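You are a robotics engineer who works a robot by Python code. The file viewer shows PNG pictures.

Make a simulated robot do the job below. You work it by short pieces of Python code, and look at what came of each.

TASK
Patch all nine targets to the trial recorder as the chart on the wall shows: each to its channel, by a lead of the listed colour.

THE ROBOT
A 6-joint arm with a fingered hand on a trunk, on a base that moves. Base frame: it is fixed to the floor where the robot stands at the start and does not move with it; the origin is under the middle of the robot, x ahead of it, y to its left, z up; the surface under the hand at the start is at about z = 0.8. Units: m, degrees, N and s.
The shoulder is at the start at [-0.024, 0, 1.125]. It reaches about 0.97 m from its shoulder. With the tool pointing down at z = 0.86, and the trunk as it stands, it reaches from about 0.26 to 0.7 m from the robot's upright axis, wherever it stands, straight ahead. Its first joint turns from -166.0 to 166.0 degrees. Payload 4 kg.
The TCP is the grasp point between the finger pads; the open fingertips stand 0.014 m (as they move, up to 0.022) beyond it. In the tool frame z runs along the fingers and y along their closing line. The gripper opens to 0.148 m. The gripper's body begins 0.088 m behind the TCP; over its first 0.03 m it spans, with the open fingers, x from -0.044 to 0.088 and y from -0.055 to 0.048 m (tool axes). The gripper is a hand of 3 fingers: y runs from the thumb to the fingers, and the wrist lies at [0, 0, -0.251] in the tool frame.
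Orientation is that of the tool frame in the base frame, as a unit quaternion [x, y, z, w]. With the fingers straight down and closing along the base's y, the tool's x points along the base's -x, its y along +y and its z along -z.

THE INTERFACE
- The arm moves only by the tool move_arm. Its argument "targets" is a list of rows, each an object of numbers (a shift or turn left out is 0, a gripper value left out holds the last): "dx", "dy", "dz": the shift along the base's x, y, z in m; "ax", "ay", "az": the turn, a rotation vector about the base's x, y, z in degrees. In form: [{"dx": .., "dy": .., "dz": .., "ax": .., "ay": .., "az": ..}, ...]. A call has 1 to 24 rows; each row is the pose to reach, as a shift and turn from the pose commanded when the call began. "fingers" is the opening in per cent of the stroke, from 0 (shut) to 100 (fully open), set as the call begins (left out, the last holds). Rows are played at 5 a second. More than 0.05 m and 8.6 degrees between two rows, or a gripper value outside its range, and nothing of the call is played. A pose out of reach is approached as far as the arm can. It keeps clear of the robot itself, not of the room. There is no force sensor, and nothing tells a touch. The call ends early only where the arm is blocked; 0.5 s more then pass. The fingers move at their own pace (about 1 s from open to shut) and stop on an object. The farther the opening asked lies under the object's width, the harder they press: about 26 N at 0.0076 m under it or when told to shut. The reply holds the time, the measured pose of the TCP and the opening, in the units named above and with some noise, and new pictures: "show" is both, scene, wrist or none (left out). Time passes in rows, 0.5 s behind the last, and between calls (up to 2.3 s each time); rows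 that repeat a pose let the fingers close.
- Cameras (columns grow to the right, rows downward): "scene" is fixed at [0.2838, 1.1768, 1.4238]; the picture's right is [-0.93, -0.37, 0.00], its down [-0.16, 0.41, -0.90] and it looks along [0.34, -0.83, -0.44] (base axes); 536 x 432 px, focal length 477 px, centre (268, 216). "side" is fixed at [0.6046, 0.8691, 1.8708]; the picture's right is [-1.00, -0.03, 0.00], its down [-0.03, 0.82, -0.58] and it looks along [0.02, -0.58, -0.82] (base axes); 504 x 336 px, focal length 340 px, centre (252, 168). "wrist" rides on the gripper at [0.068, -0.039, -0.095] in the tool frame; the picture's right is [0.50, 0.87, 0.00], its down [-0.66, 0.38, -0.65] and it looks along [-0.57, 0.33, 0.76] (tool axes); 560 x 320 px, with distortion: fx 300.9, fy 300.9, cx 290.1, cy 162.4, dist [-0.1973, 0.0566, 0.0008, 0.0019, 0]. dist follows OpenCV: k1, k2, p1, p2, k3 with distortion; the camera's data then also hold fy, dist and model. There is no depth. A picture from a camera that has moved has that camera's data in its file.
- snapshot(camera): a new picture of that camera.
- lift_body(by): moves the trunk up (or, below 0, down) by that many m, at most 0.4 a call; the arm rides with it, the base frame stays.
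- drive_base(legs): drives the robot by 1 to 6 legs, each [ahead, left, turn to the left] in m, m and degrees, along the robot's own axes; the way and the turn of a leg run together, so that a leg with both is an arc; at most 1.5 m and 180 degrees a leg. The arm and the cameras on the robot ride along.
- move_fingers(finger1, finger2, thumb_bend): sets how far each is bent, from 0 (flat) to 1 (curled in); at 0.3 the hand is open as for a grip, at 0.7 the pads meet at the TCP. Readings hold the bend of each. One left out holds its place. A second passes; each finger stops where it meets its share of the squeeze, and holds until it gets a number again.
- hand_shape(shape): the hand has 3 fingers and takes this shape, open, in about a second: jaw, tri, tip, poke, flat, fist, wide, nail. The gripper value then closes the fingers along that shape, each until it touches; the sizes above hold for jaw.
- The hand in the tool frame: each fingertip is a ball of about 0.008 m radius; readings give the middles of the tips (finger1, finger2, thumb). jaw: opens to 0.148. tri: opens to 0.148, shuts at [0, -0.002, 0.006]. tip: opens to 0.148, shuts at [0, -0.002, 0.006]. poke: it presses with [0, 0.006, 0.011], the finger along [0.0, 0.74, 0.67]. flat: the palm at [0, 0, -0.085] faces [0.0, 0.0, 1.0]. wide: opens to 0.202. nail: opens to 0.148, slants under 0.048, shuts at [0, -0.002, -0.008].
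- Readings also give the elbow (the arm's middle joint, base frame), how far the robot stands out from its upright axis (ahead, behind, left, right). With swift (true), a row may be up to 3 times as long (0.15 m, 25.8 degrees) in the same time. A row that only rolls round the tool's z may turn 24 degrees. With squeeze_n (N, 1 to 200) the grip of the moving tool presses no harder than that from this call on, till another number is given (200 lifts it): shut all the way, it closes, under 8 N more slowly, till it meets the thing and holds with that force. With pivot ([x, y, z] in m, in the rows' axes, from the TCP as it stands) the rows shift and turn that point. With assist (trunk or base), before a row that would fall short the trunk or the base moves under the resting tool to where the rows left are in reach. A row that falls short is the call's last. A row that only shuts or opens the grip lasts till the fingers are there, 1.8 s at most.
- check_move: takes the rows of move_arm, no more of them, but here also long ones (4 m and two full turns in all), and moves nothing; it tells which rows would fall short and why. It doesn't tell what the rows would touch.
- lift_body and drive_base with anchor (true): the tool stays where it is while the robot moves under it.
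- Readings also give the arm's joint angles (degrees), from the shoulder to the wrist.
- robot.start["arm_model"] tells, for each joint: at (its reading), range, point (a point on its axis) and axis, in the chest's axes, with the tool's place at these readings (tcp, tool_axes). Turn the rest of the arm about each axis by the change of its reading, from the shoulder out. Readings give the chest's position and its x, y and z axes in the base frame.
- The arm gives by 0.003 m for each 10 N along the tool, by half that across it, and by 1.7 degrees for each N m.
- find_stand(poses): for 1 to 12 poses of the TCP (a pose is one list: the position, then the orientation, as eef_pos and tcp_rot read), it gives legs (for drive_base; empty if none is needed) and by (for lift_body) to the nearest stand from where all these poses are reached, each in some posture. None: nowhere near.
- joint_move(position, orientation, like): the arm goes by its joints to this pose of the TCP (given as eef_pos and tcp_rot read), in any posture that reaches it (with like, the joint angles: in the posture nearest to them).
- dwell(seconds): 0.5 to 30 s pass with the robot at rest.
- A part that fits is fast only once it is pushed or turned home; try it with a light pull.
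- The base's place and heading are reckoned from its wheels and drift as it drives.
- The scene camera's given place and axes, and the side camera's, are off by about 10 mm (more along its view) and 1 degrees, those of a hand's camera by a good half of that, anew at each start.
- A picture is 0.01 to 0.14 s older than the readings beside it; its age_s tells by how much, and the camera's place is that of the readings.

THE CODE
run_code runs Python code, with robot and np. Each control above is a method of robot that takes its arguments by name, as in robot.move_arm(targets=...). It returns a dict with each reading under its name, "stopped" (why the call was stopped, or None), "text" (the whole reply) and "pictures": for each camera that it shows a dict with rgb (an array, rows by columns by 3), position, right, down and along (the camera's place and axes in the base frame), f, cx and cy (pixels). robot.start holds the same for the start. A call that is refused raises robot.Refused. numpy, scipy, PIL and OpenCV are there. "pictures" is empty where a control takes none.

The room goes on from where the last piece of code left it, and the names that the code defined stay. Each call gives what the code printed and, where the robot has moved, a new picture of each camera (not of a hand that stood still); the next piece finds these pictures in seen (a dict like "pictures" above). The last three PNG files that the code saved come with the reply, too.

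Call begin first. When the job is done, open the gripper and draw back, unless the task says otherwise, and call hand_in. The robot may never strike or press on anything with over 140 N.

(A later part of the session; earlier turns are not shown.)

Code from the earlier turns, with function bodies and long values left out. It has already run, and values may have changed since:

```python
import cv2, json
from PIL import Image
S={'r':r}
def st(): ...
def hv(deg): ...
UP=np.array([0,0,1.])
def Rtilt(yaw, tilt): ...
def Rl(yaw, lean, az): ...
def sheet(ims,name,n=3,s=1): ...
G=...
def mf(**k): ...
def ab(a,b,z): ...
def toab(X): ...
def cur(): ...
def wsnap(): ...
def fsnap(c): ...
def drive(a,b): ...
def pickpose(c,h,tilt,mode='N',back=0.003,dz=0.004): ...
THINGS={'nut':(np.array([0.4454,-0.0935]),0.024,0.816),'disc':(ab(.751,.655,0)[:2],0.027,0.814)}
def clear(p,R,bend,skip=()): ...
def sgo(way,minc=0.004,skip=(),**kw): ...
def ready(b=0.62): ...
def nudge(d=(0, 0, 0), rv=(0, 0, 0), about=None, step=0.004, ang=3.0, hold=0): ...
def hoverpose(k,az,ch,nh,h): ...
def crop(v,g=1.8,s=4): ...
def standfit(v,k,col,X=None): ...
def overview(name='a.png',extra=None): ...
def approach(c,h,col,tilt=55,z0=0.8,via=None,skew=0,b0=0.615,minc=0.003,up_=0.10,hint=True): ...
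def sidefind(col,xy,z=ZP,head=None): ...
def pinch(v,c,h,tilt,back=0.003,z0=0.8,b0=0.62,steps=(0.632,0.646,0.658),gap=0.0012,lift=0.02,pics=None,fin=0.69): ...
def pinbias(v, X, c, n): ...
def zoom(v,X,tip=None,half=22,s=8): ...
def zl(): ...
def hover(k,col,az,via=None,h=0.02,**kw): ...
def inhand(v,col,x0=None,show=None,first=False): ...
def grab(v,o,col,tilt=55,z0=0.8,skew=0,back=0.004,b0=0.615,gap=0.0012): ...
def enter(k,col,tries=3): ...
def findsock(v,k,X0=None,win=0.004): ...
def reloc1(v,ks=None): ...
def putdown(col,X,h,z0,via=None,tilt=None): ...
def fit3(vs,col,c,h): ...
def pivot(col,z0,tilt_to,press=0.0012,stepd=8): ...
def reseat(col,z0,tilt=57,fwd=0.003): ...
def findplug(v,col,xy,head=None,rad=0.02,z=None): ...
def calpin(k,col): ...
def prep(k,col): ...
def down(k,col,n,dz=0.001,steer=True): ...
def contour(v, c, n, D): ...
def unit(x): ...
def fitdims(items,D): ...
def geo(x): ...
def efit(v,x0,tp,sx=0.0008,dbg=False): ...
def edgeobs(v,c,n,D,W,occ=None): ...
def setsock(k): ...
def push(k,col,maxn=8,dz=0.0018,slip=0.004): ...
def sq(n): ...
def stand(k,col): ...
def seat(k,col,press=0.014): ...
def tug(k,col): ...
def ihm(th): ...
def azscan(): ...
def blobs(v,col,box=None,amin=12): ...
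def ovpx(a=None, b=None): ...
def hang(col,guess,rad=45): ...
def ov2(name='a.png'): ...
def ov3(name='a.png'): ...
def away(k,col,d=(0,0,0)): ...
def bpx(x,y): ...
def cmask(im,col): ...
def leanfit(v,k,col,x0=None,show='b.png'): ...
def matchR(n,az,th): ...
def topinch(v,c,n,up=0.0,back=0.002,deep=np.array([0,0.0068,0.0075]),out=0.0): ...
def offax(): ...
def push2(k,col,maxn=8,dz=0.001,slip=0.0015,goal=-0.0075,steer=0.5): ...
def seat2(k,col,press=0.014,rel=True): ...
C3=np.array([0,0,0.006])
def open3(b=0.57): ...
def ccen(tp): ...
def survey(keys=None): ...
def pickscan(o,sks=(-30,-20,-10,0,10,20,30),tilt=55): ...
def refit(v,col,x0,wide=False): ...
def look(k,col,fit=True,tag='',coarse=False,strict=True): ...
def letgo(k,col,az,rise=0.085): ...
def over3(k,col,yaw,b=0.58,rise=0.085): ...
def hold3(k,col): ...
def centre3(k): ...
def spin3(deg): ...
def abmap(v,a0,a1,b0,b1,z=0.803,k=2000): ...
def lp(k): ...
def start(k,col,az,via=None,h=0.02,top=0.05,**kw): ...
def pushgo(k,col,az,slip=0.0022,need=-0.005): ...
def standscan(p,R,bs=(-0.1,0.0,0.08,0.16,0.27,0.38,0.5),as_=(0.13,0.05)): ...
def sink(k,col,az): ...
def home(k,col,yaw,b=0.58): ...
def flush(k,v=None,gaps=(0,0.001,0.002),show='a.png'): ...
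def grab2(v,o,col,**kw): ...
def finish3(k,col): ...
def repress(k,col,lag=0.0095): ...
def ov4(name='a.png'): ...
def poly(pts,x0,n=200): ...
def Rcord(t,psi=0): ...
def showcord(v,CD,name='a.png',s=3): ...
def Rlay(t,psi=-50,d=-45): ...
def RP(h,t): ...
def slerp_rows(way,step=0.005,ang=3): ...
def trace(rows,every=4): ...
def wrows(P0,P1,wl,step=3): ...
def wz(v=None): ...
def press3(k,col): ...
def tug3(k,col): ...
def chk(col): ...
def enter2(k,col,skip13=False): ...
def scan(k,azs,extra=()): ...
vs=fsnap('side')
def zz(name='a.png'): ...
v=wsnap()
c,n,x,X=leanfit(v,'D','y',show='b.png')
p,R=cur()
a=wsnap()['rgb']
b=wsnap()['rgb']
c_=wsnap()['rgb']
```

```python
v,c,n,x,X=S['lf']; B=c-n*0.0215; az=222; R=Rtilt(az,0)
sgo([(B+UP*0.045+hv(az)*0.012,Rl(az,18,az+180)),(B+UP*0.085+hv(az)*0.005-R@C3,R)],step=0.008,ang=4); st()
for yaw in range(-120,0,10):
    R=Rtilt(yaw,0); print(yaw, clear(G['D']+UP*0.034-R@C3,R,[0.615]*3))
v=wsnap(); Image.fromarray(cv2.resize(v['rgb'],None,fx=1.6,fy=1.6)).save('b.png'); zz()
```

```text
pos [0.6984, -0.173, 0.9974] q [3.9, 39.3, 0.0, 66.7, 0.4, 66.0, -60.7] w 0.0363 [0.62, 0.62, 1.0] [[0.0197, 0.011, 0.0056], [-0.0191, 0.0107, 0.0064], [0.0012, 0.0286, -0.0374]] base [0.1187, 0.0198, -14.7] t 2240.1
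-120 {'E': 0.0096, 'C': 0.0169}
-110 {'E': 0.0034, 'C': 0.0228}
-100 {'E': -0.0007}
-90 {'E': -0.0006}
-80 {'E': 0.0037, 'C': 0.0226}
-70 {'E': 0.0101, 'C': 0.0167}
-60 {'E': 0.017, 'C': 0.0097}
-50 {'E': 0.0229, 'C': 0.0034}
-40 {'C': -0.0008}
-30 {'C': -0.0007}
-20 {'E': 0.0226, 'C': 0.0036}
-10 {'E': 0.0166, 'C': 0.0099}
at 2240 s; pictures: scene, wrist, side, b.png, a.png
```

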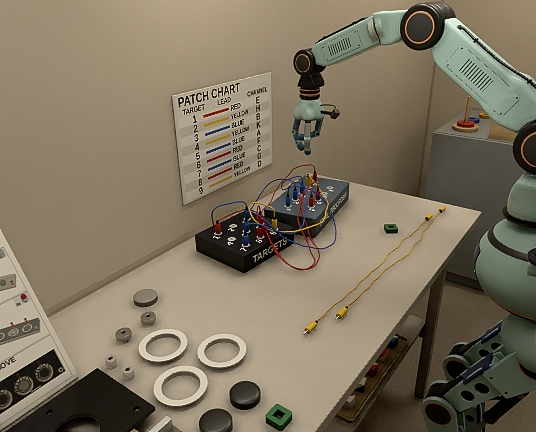

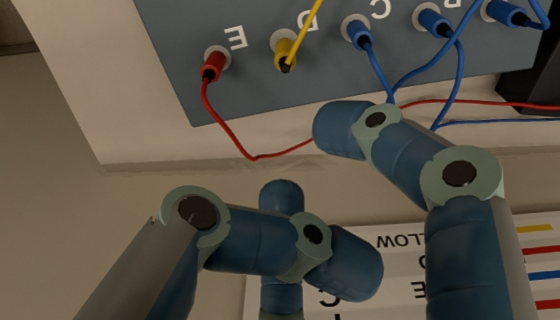

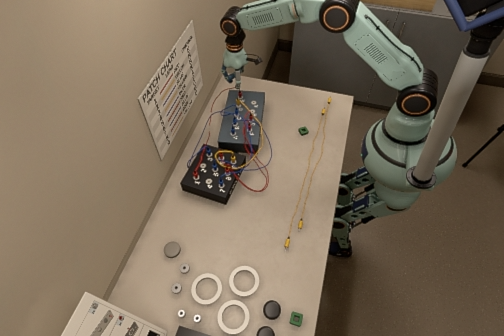

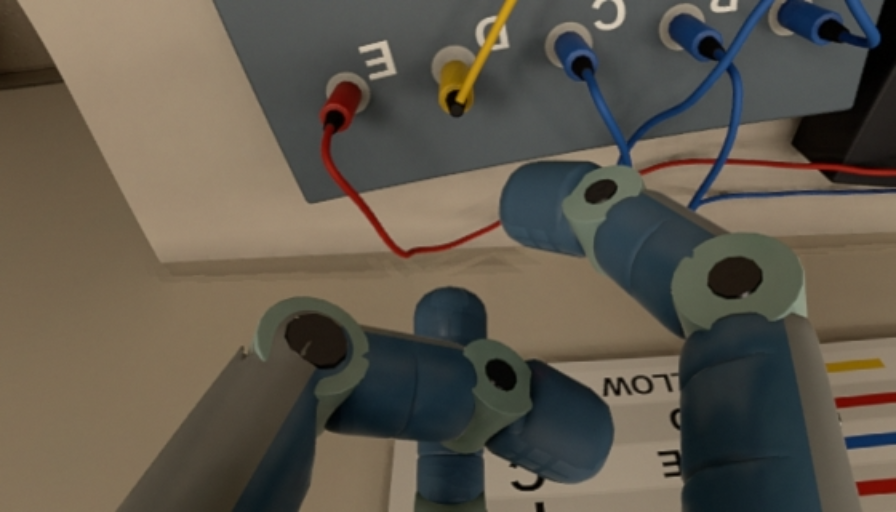

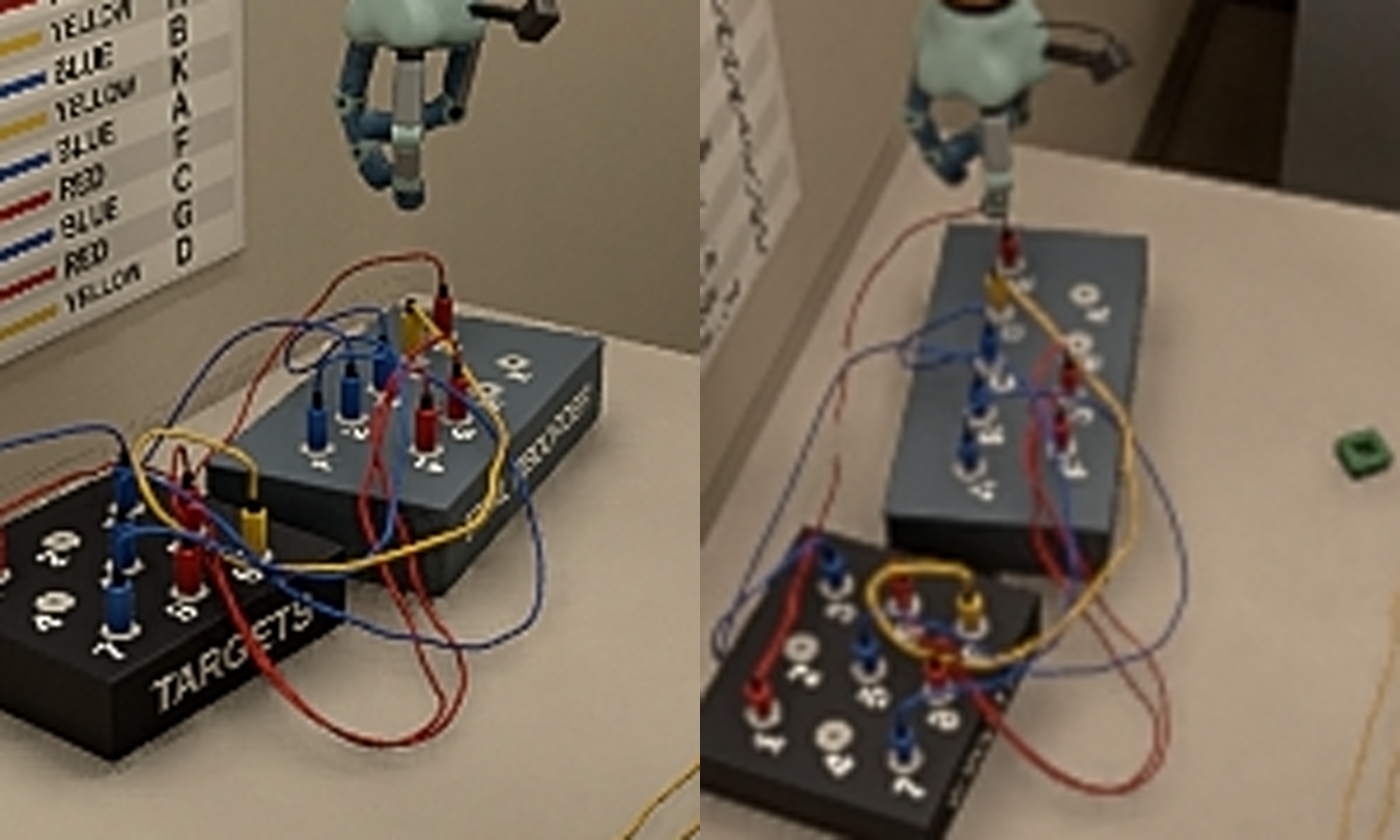

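```python
over3('D','y',-62,0.615)
```

```text
{'E': 0.0157, 'C': 0.0111}
reloc 2 [-0.1  0.8  0. ]
lean 5.1 toward az 32 depth 7.6
at 2249 s; pictures: scene, wrist, side, b.png, c.png
```

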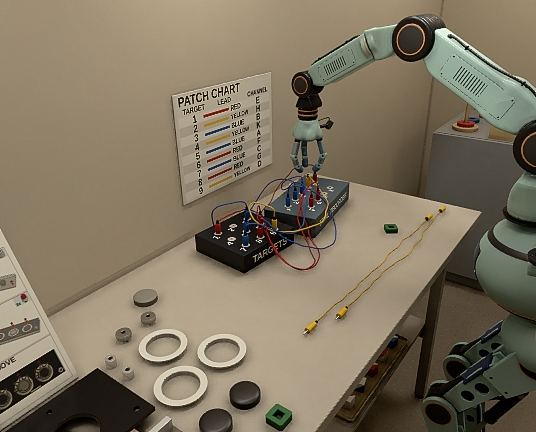

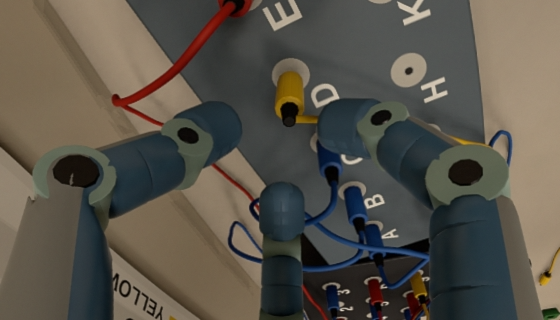

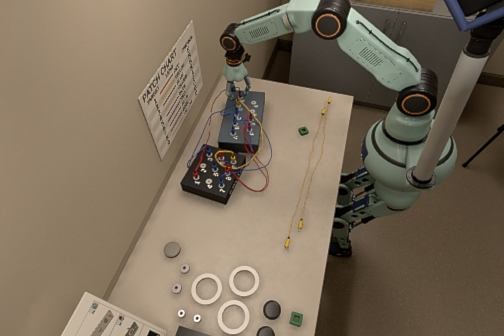

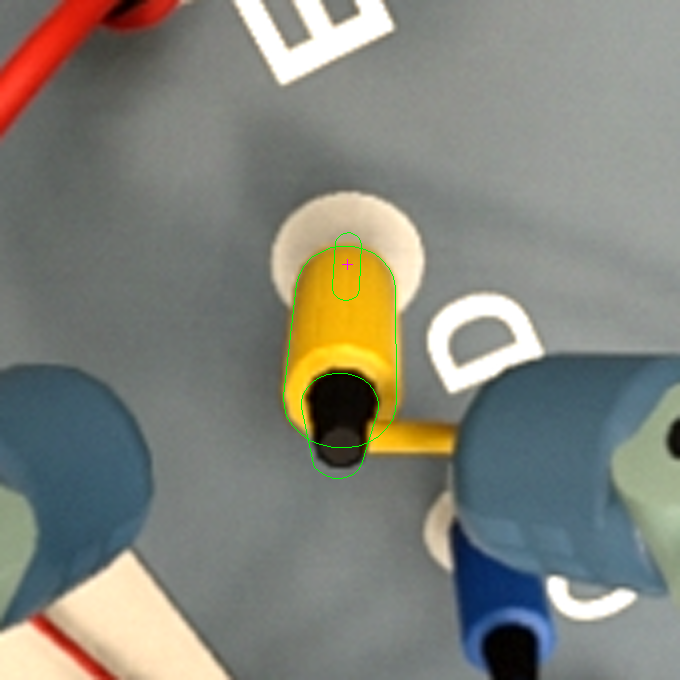

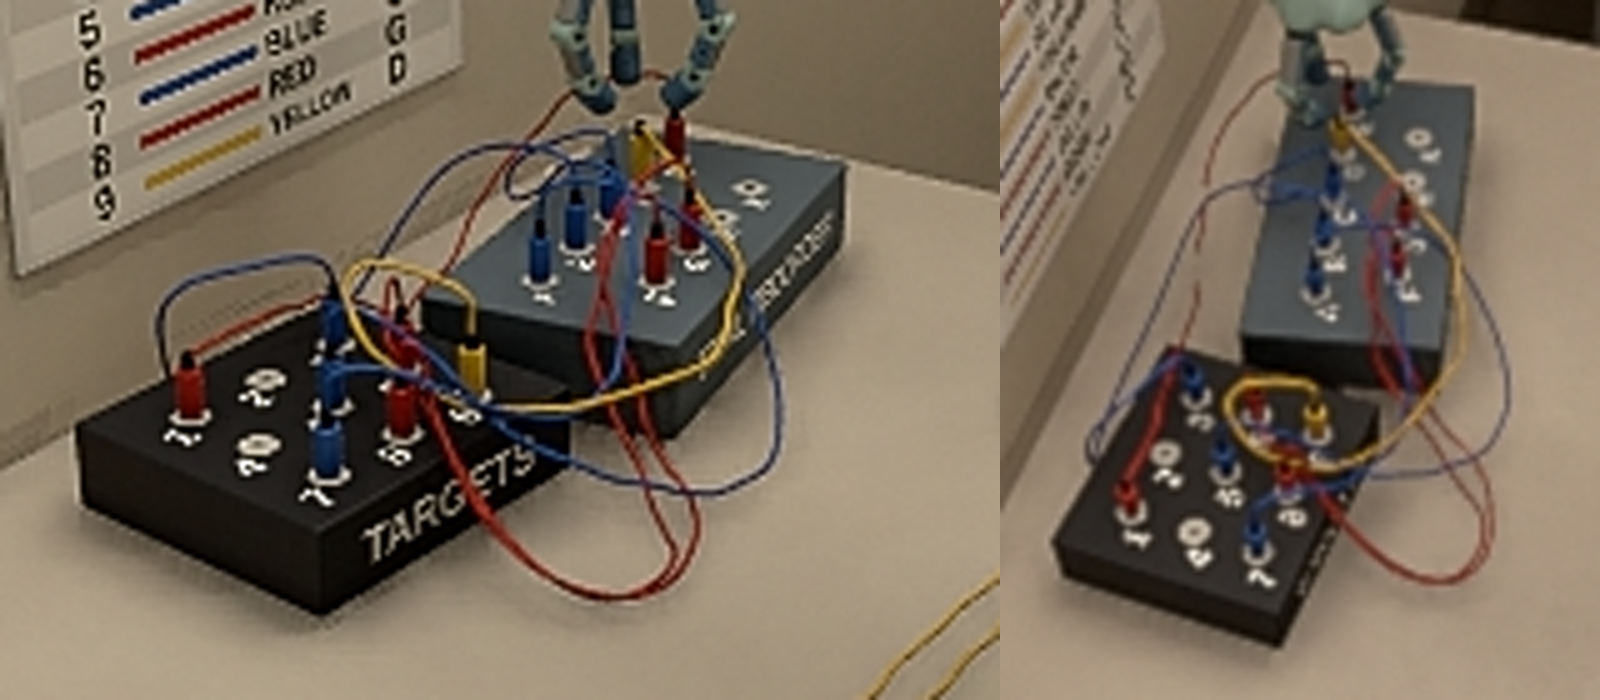

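```python
p,R=cur(); R2=Rtilt(-57,0); sgo([(p+R@C3-R2@C3,R2)],step=0.01,ang=3)
v=wsnap(); S['lf']=(v,)+leanfit(v,'D','y',S['lf'][3]); hold3('D','y')
Image.fromarray(cv2.resize(wsnap()['rgb'][40:240,170:400],None,fx=4,fy=4,interpolation=cv2.INTER_CUBIC)).save('b.png')
```

```text
lean 5.2 toward az 36 depth 7.8
[0.68, 0.68, 0.7] [[0.0101, 0.0047, 0.0067], [-0.0088, 0.0045, 0.0071], [0.0006, -0.0086, 0.0072]]
hold at [ 0.9  2.4 42.1]
at 2257 s; pictures: scene, wrist, side, b.png
```

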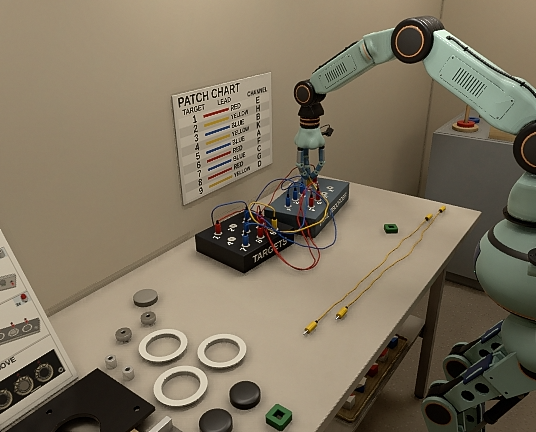

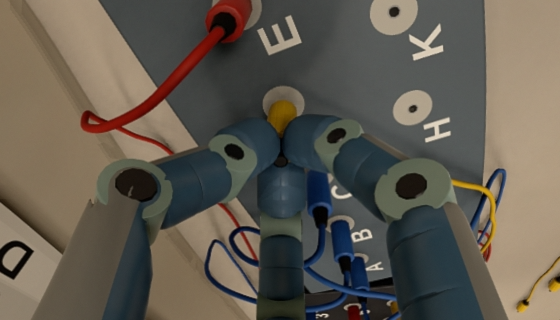

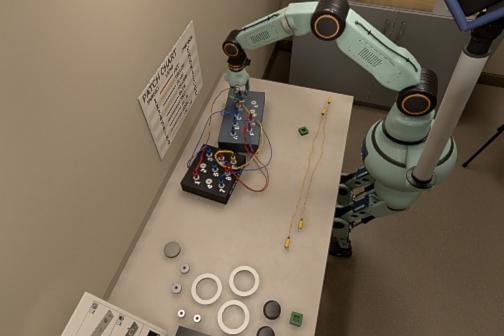

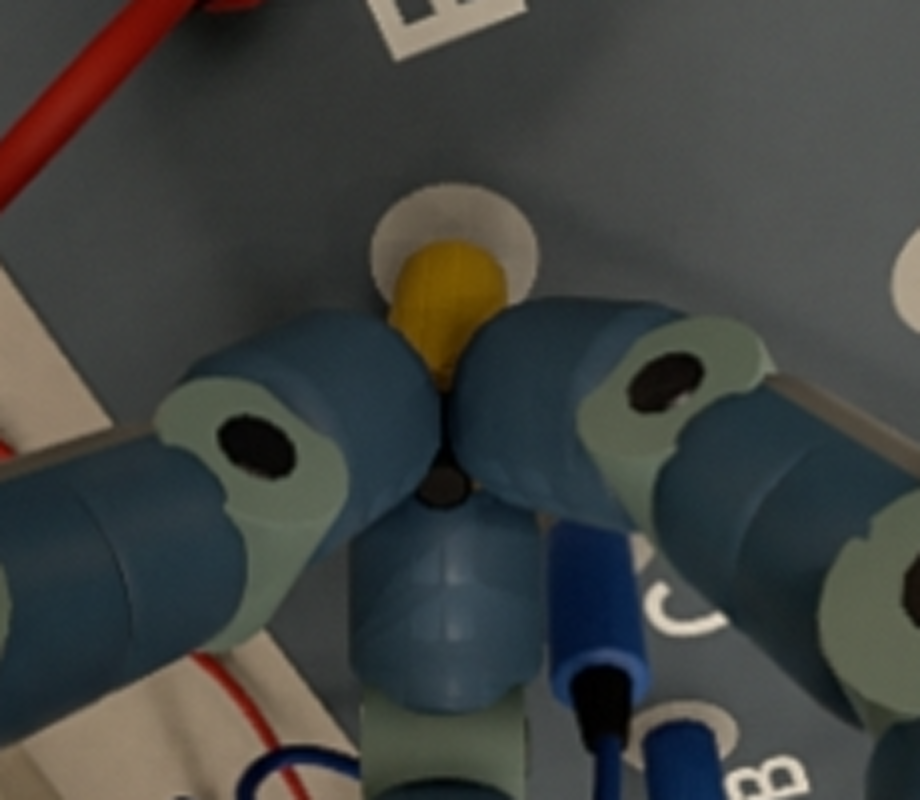

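```python
finish3('D','y')
```

```text
moved [2.1, 3.1, 3.9, 8.3, 8.0, 9.1, 9.2] tips end at 32.9
[0.69, 0.69, 0.69] [[0.0092, 0.0058, 0.0053], [-0.0084, 0.0049, 0.0055], [-0.001, -0.0096, 0.006]]
gap 0.001
tug clearance {'rbox': 0.0145, 'E': 0.0158, 'C': 0.0071}
[0.67, 0.66, 0.66] [[0.0115, 0.0068, 0.0059], [-0.0116, 0.0084, 0.0056], [-0.0006, -0.014, 0.0064]]
[0.67, 0.66, 0.68] [[0.0115, 0.0068, 0.0059], [-0.0129, 0.0069, 0.0073], [0.0, -0.0141, 0.0078]]
gap after pull 0.00075
placed {'1': 'r', 'E': 'r', 'B': 'b', '3': 'b', 'F': 'r', '6': 'r', 'G': 'r', '8': 'r', 'A': 'b', '5': 'b', 'C': 'b', '7': 'b', '9': 'y', 'D': 'y'}
at 2280 s; pictures: scene, wrist, side, b.png, a.png, c.png
```

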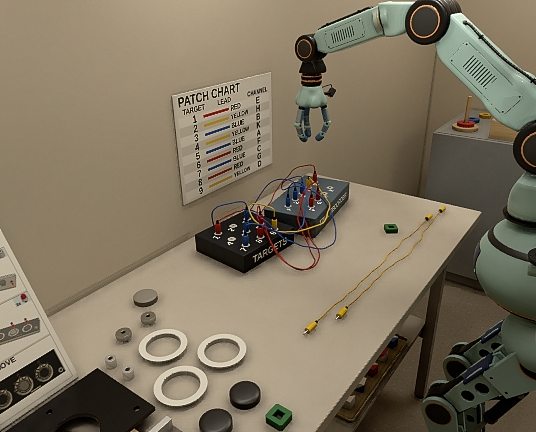

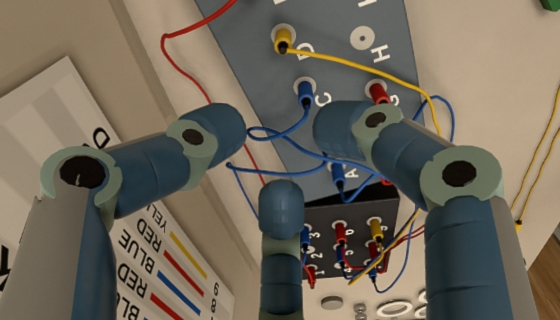

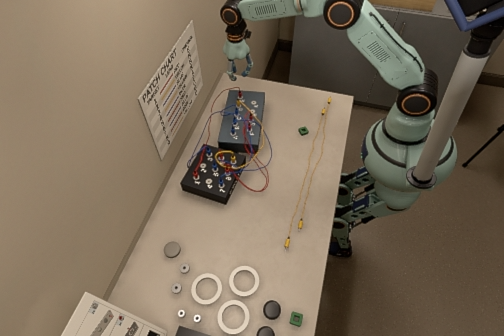

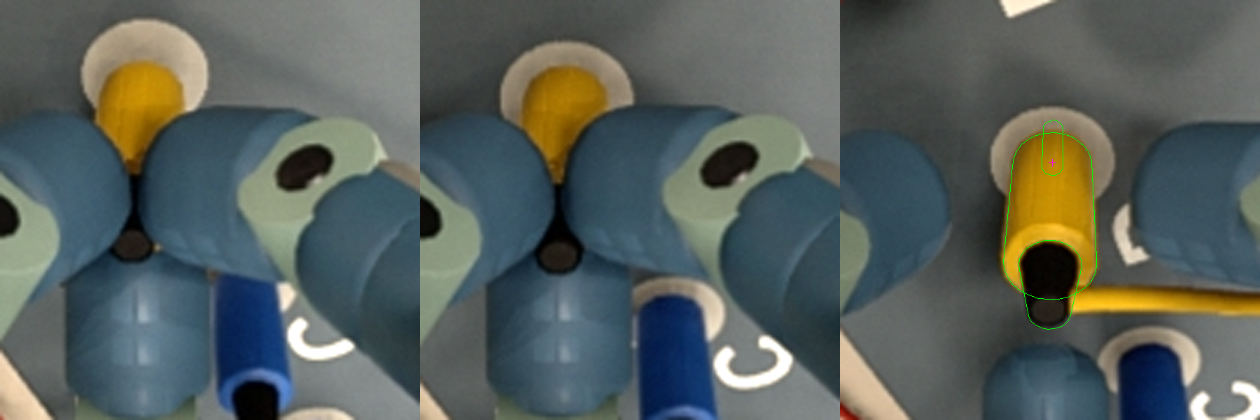

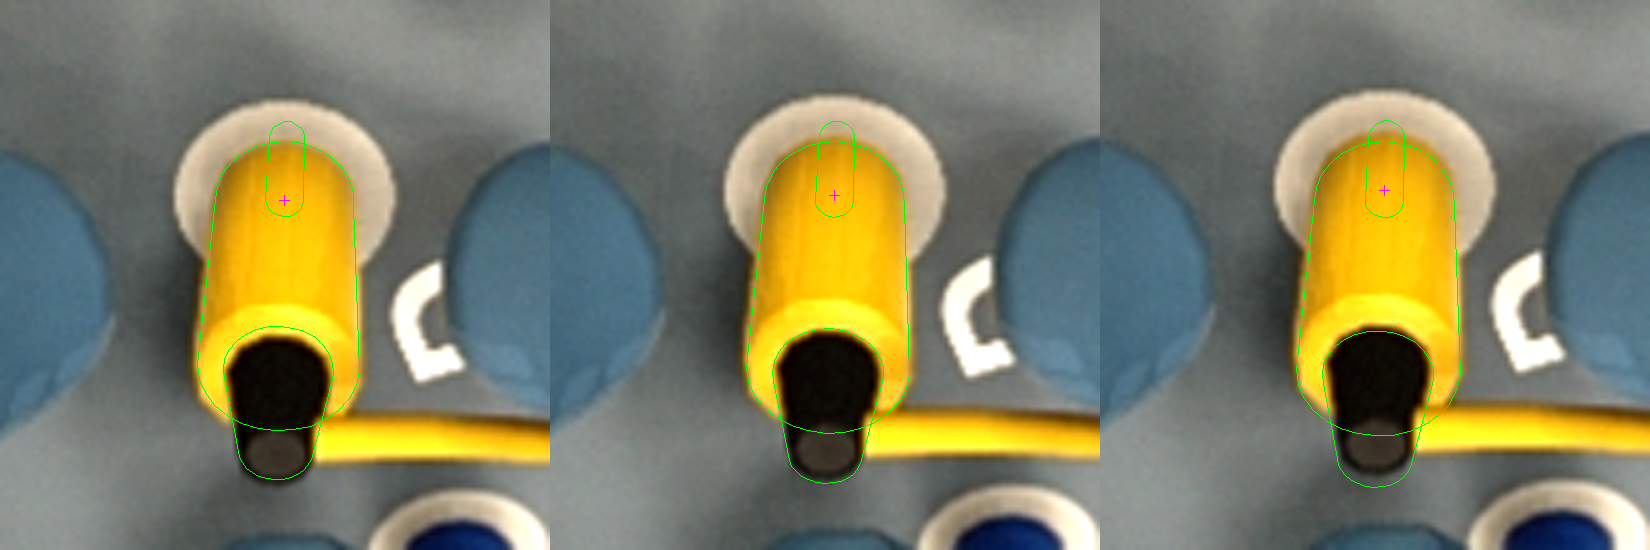

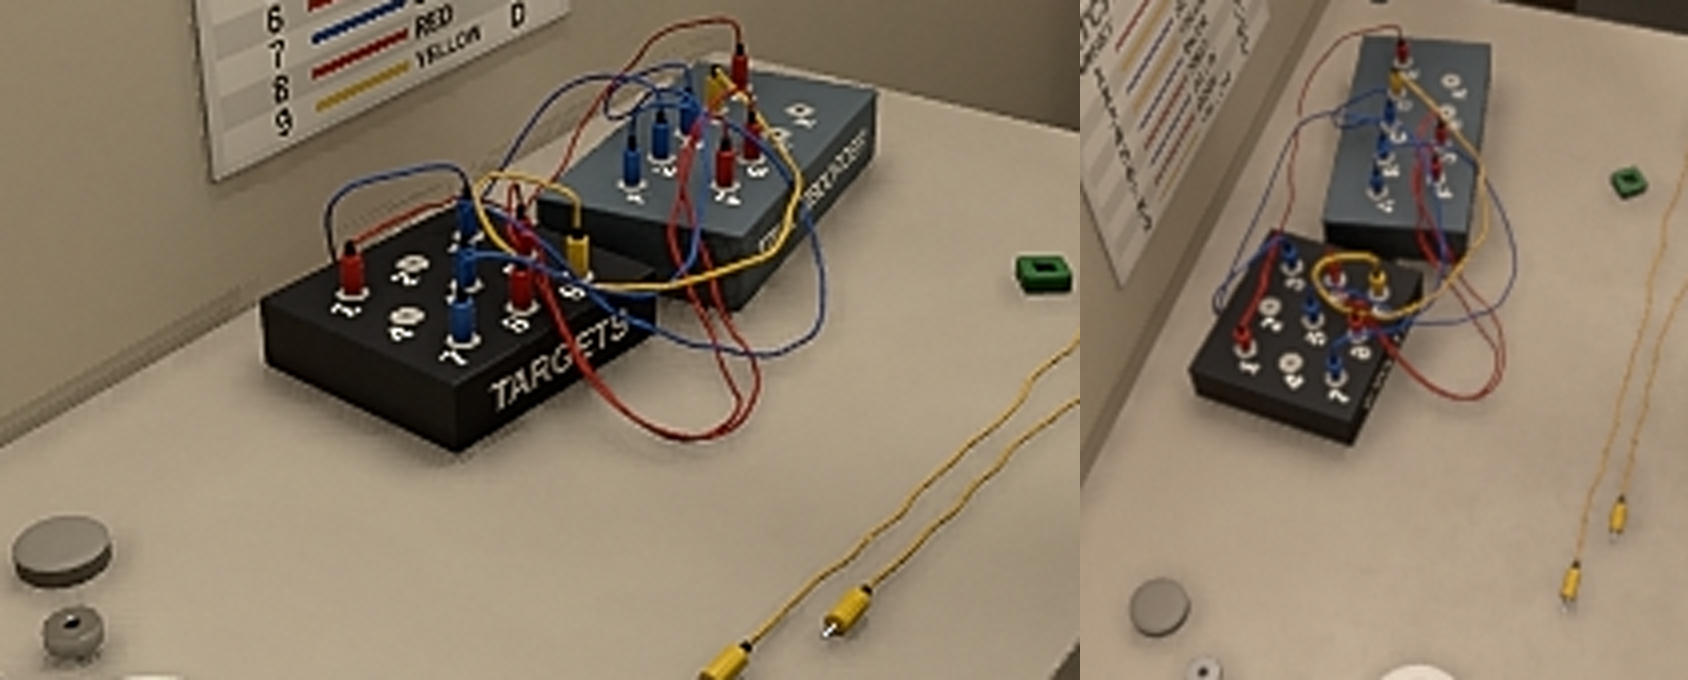

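```python
sgo([(ab(0.58,0.0,1.10),Rtilt(-160,0))]); ready(0.615)
oR=sidefind('y',ab(0.351,-0.187,0)[:2],head=-104); oL=sidefind('y',ab(0.36,0.455,0)[:2],head=76); print(oR,toab(oR[0]),oL,toab(oL[0]))
scan('H',(200,215,230,245,260,275,290)); scan('K',(200,215,230,245,260,275,290),extra=('H',))
p,R=pickpose(oR[0],oR[1],55,dz=0.007); standscan(p,R,bs=(-0.1,0.0,0.05,0.1,0.2,0.27,0.35),as_=(0.11,))
vs=fsnap('side'); Image.fromarray(abmap(vs,0.25,0.55,-0.28,0.6,k=1800)).save('a.png')
```

```text
no plug found
Traceback (most recent call last):
  File "code330", line 2, in <module>
    oR=sidefind('y',ab(0.351,-0.187,0)[:2],head=-104); oL=sidefind('y',ab(0.36,0.455,0)[:2],head=76); print(oR,toab(oR[0]),oL,toab(oL[0]))
                                                                                                                    ~~^^^
TypeError: 'NoneType' object is not subscriptable
at 2288 s; pictures: scene, wrist, side
```

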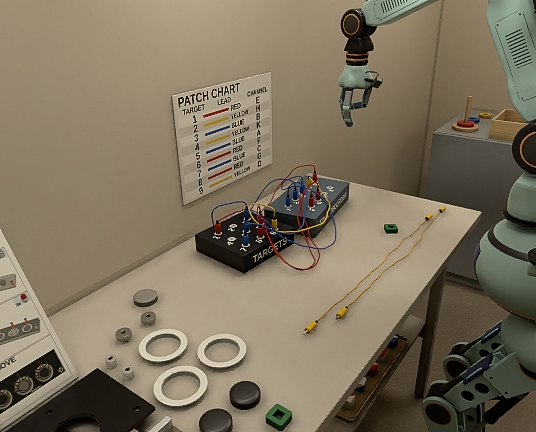

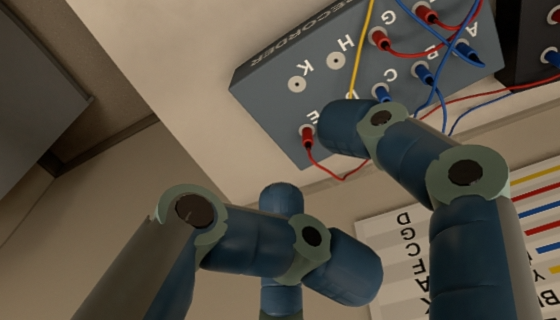

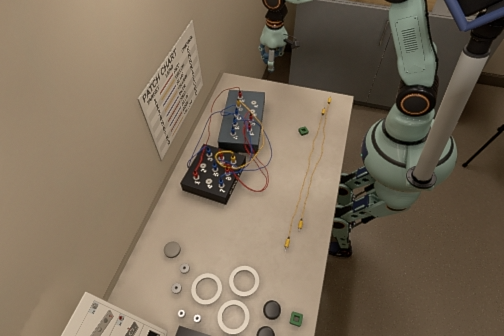

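```python
oR=(ab(0.351,-0.187,0.806),-104)
scan('H',(200,215,230,245,260,275,290)); scan('K',(200,215,230,245,260,275,290),extra=('H',))
p,R=pickpose(oR[0],oR[1],55,dz=0.007); standscan(p,R,bs=(-0.1,0.0,0.05,0.1,0.2,0.27,0.35),as_=(0.11,))
vs=fsnap('side'); Image.fromarray(abmap(vs,0.25,0.55,-0.28,0.6,k=1800)).save('a.png')
```

```text
H 200 {'G': 0.0206} [  15.   32.  115.   88.   27. -134.] True
H 215 {} [  18.   35.  108.   70.   36. -130.] True
H 230 {} [  19.   39.   99.   56.   46. -130.] True
H 245 {'D': 0.0221} [  19.   43.   90.   46.   56. -133.] True
H 260 {'D': 0.0205} [  18.   48.   79.   38.   66. -137.] True
H 275 {'D': 0.0226} [  16.   53.   68.   30.   76. -142.] True
H 290 {'E': 0.0213, 'C': 0.022} [  13.   58.   56.   24.   86. -149.] True
K 200 {'H': 0.0207} [  21.   34.  110.   79.   31. -129.] True
K 215 {} [  23.   38.  103.   64.   40. -128.] True
K 230 {} [  24.   42.   93.   52.   50. -129.] True
K 245 {'E': 0.0219} [  23.   46.   83.   43.   61. -133.] True
K 260 {'E': 0.0202} [  22.   51.   71.   35.   71. -137.] True
K 275 {'E': 0.0224} [  20.   57.   59.   29.   82. -143.] True
K 290 {'D': 0.022} [  17.   63.   46.   23.   92. -150.] True
a 0.11 b-0.10 [-23  47 139 -77  54] b0.00 [ -4  48 142 -99  56] b0.05 [   6   48  142 -108   58] b0.10 [  16   48  140 -117   59] b0.20 [  33   48  133 -129   56] b0.27 [  42   49  126 -135   52] b0.35 [  50   51  115 -139   45]
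at 2288 s; pictures: a.png
```

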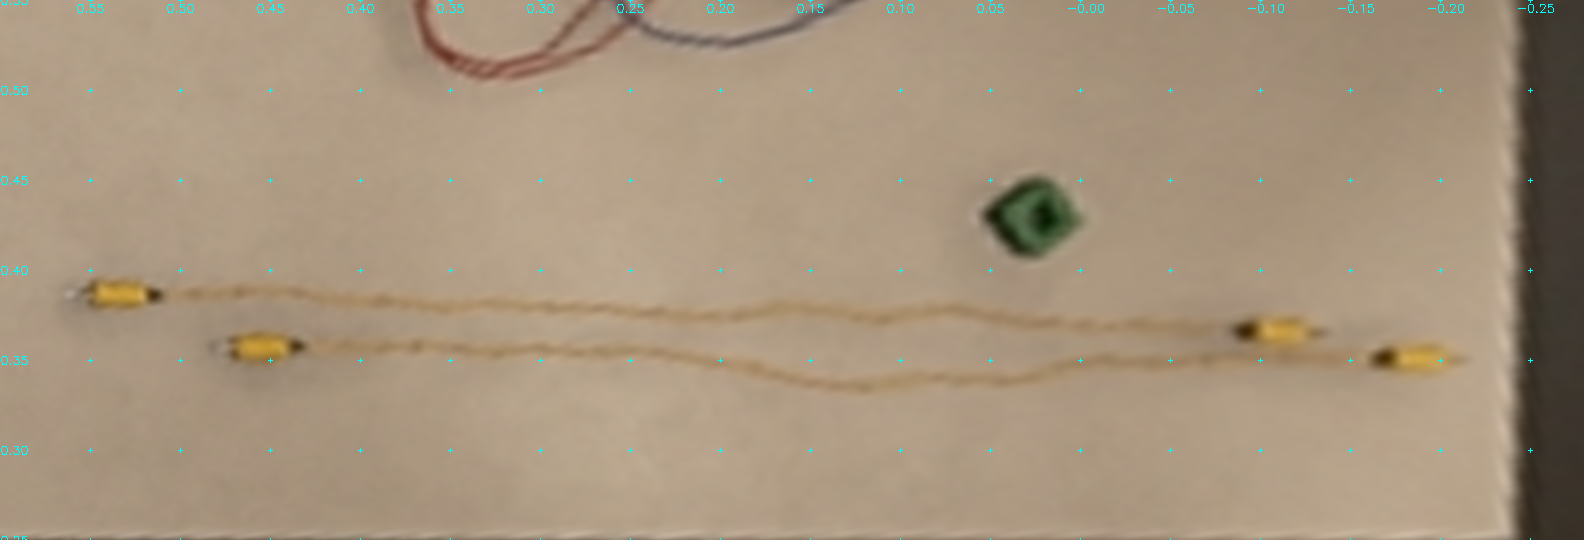

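```python
print(THINGS)
THINGS['nut']=(ab(0.428,0.03,0)[:2],0.024,0.82)
THINGS['y1R']=(ab(0.366,-0.11,0)[:2],0.015,0.813)
drive(0.11,0.16); reloc1(wsnap()); pickscan(oR,(-10,0,10))
v,o=approach(oR[0],oR[1],'y',via=[(ab(0.46,-0.10,1.05),RP(-105,30))],skew=0,up_=0.10)
```

```text
{'nut': (array([ 0.4204, -0.0718]), 0.024, 0.816), 'disc': (array([0.8903, 0.4477]), 0.027, 0.814), 'ring1': (array([0.765, 0.58 ]), 0.048, 0.81), 'ring2': (array([0.648, 0.552]), 0.048, 0.81), 'roll': (array([0.835, 0.513]), 0.016, 0.815)}
drive [[0.0010025968969995845, 0.10727648956457833, 0]] None (array([0.112 , 0.1634]), np.float64(-14.642448612459654))
reloc 3 [-0.3 -0.3  0. ]
-10 [  25.   47.  131. -109.   53.    7.] True {'y1R': 0.0065}
0 [  27.   47.  136. -125.   58.   13.] True {'y1R': 0.0089}
10 [  31.   48.  141. -140.   64.   16.] True {'y1R': 0.005}
pos [0.2927, -0.2713, 0.8328] q [27.2, 45.5, 0.0, 137.5, -124.7, 57.1, 12.2] w 0.0367 [0.61, 0.61, 1.0] [[0.021, 0.013, 0.0063], [-0.0215, 0.0124, 0.0053], [0.001, 0.0283, -0.0377]] base [0.1497, 0.1262, -14.9] t 2296.7
plug (array([ 0.2912, -0.2623,  0.806 ]), np.float64(-103.52297573536359)) {'table': -0.0021, 'y1R': 0.006}
at 2297 s; pictures: scene, wrist, side, b.png
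```

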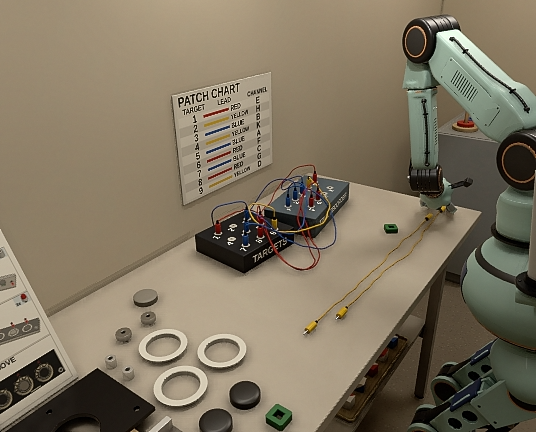

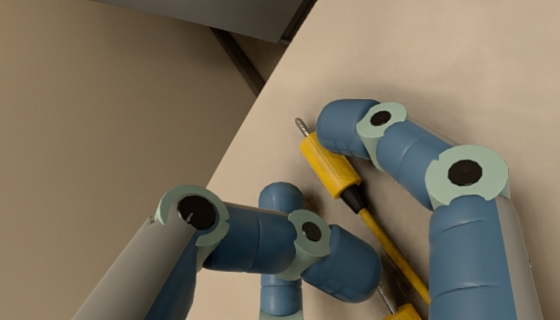

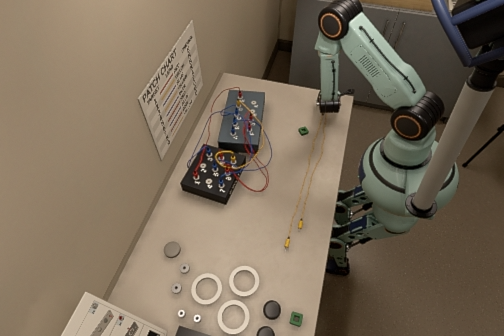

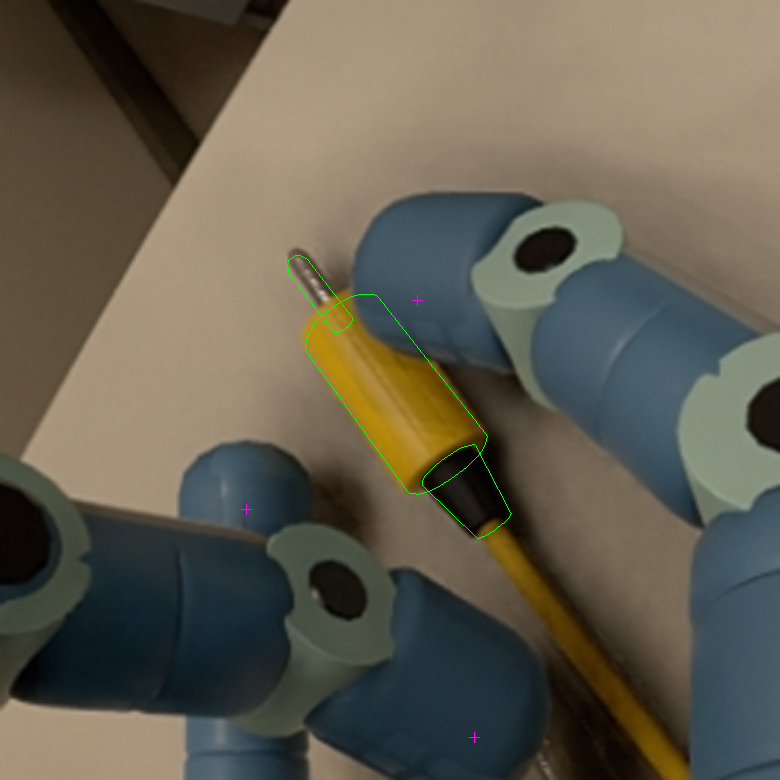

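```python
ok=grab2(v,o,'y',skew=0,back=0.002,gap=0.0); print(offax())
```

```text
[[ 21.2  11.8   6.9 -21.5  12.4   5.3]
 [ 17.7  10.    5.6 -18.2   9.7   5.4]
 [ 15.8   9.2   5.5 -15.8   9.    6.8]
 [ 12.6   7.2   5.8 -16.6   8.2   5.1]
 [ 12.1   4.8   9.4 -12.4   7.    7.3]
 [ 13.    5.2   9.3 -11.6   9.4   9.3]]
in hand [0.0002 0.009  0.0133] [35.5 -6.3] tips along -0.0023 off axis 0.0037 sep 0.025
True [0.0024 0.0078 0.0104] [30.7709 -9.6022] {'sd': np.float64(0.00040316006272414127), 'n': 42, 'tot': 42}
(np.float64(1.0), np.float64(0.4), np.float64(25.0))
at 2306 s; pictures: scene, wrist, side, a.png, b.png
```

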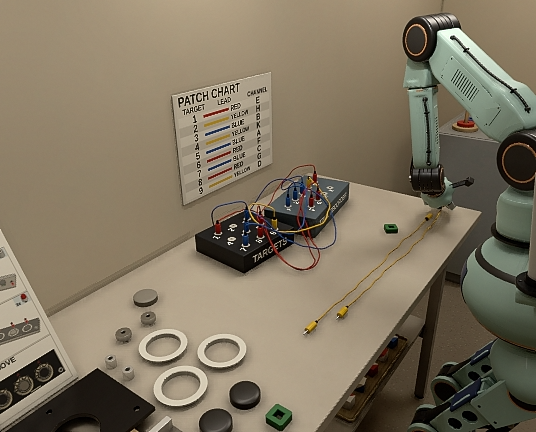

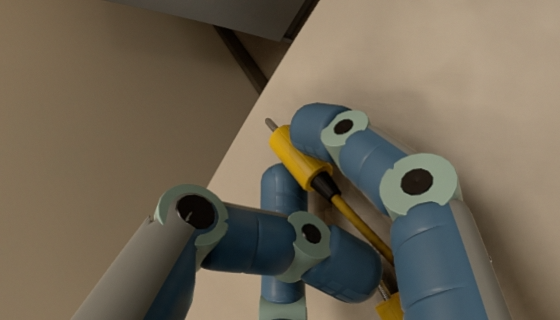

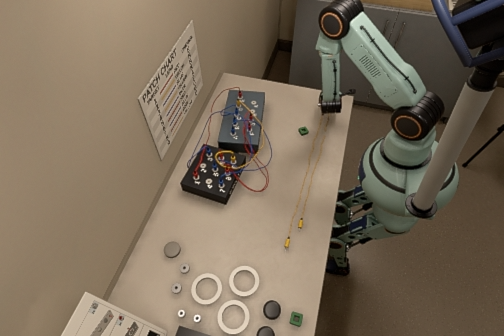

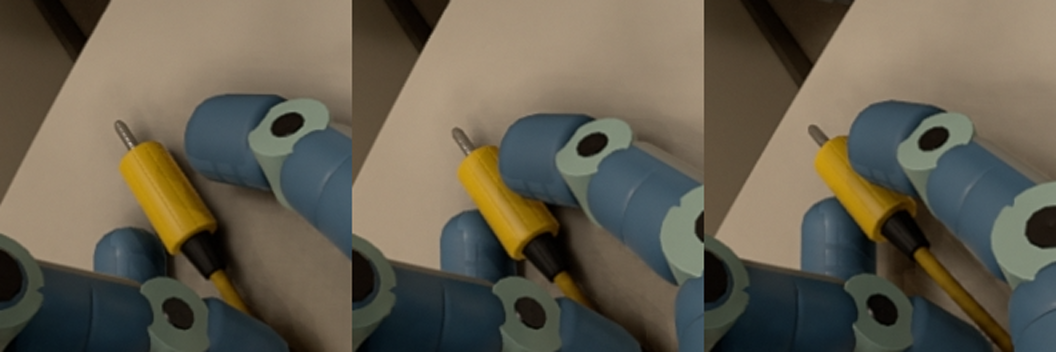

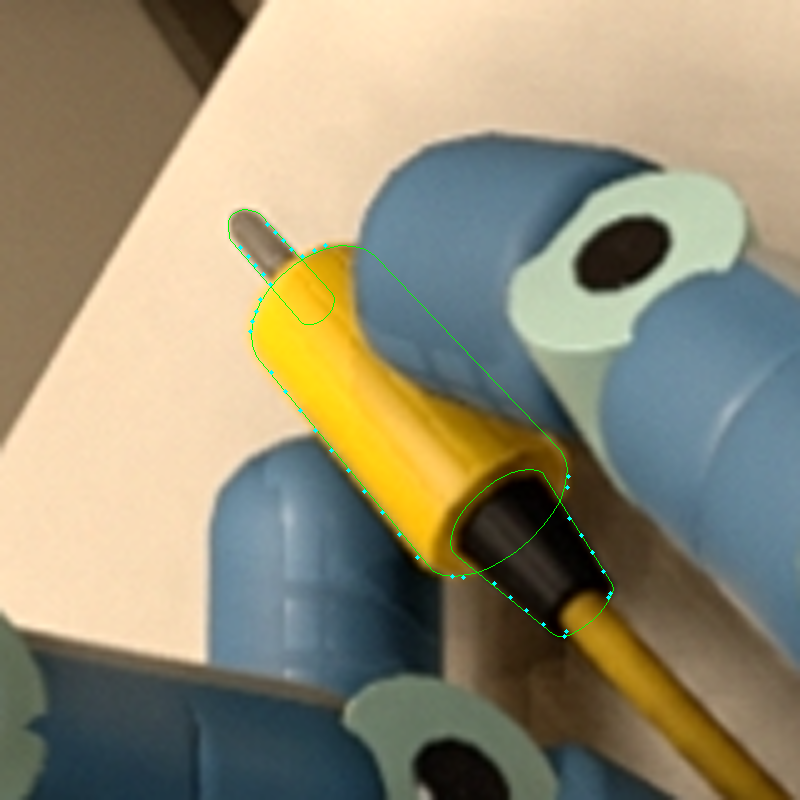

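```python
THINGS.pop('y1R')
p,R=cur(); sgo([(p+ab(0.0,-0.05,0.015),R)],step=0.008,minc=0.0); chk('y')
oL=sidefind('y',ab(0.357,0.41,0)[:2],head=76); print(toab(oL[0]),oL[1])
sgo([(ab(0.385,-0.17,0.96),RP(-104,45))],step=0.015,ang=4); chk('y'); ov4('a.png')
```

```text
grip [ 1.4  8.2 11.6] [32.8 -9.4] 38 41 [2.0, 1.3, 25.0]
[0.3557 0.3999 0.806 ] 85.65219602860611
grip [ 1.1  8.4 12.1] [35.5 -9.1] 42 42 [2.5, 1.6, 25.0]
at 2312 s; pictures: scene, wrist, side, a.png
```

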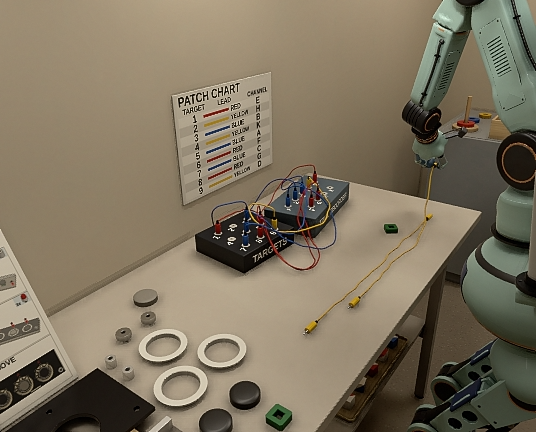

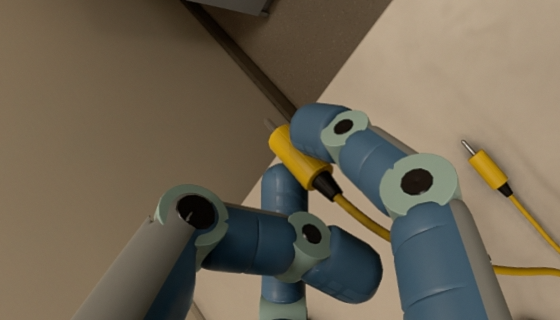

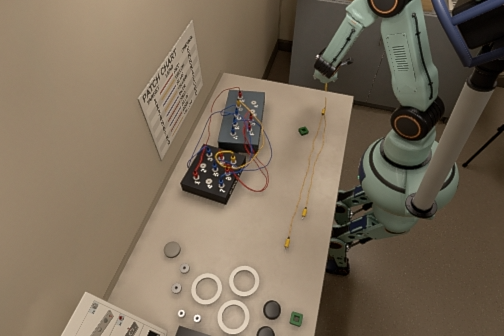

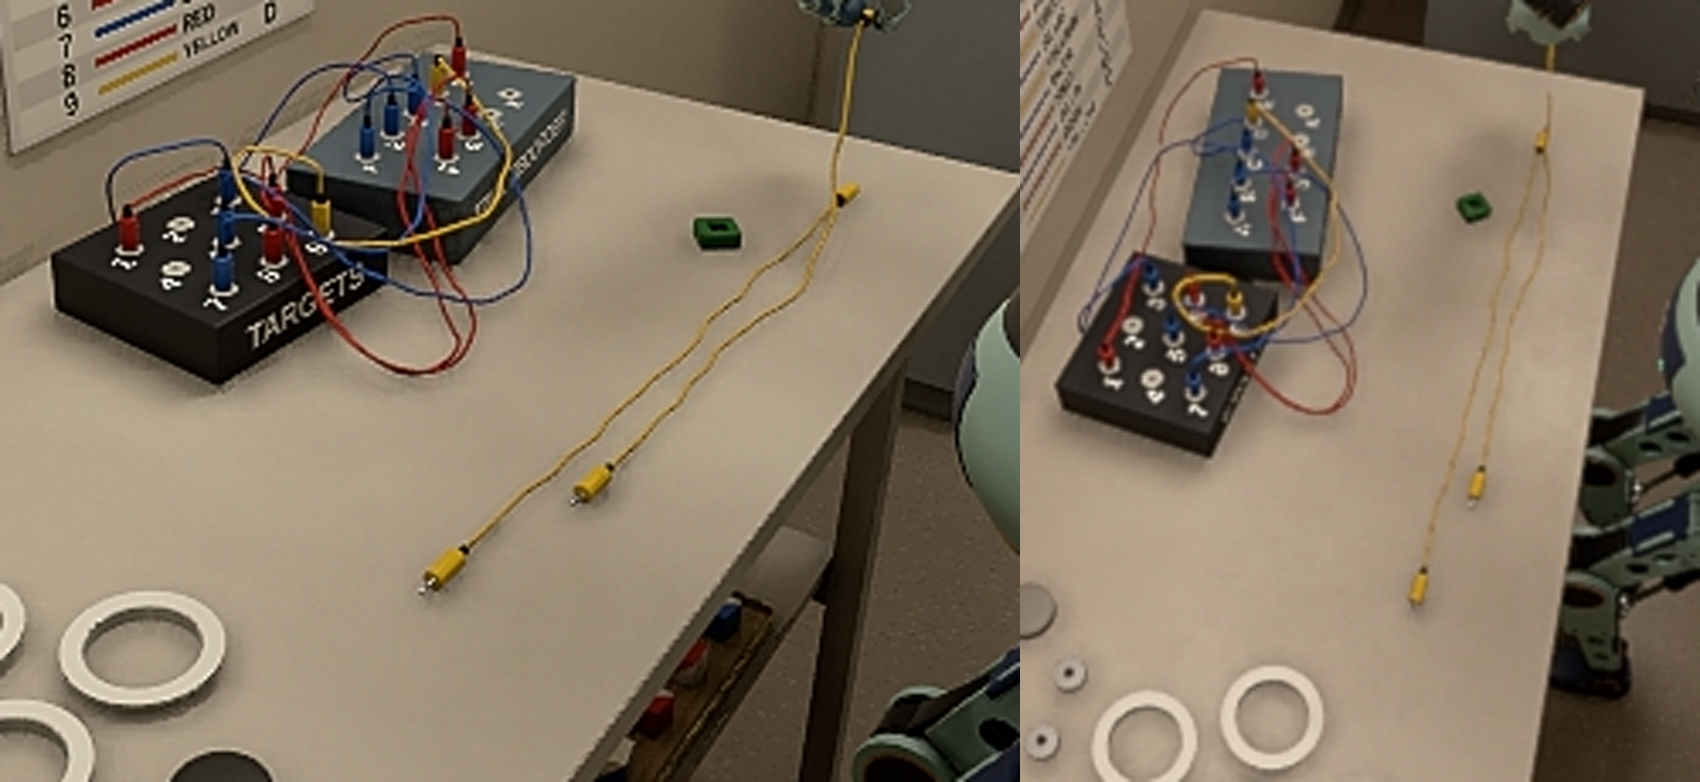

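```python
sgo([(ab(0.46,-0.08,1.05),RP(-104,38))],step=0.015,ang=4); chk('y')
sgo([(ab(0.58,-0.01,1.04),RP(-104,20))],step=0.015,ang=4); chk('y')
p,R=hoverpose('H',252,*S['ih'][:2],0.075)
sgo([(p,R)],step=0.01,ang=4); chk('y'); st(); ov4('a.png')
```

```text
grip [ 2.   8.1 11.3] [34.8 -9.6] 42 42 [1.8, 0.9, 25.0]
grip [ 1.8  8.2 11.8] [37.9 -9.7] 40 41 [2.2, 1.2, 25.0]
grip [-1.7 10.2  9.9] [66.5  4.8] 18 21 [6.2, 2.4, 18.4]
pos [0.6309, -0.1509, 0.9684] q [29.3, 45.7, 0.0, 71.0, 38.7, 79.6, -116.2] w 0.0386 [0.69, 0.69, 1.0] [[0.0093, 0.0049, 0.0056], [-0.0091, 0.0049, 0.006], [-0.0003, 0.027, -0.0421]] base [0.1497, 0.1262, -14.9] t 2323.9
at 2324 s; pictures: scene, wrist, side, a.png
```

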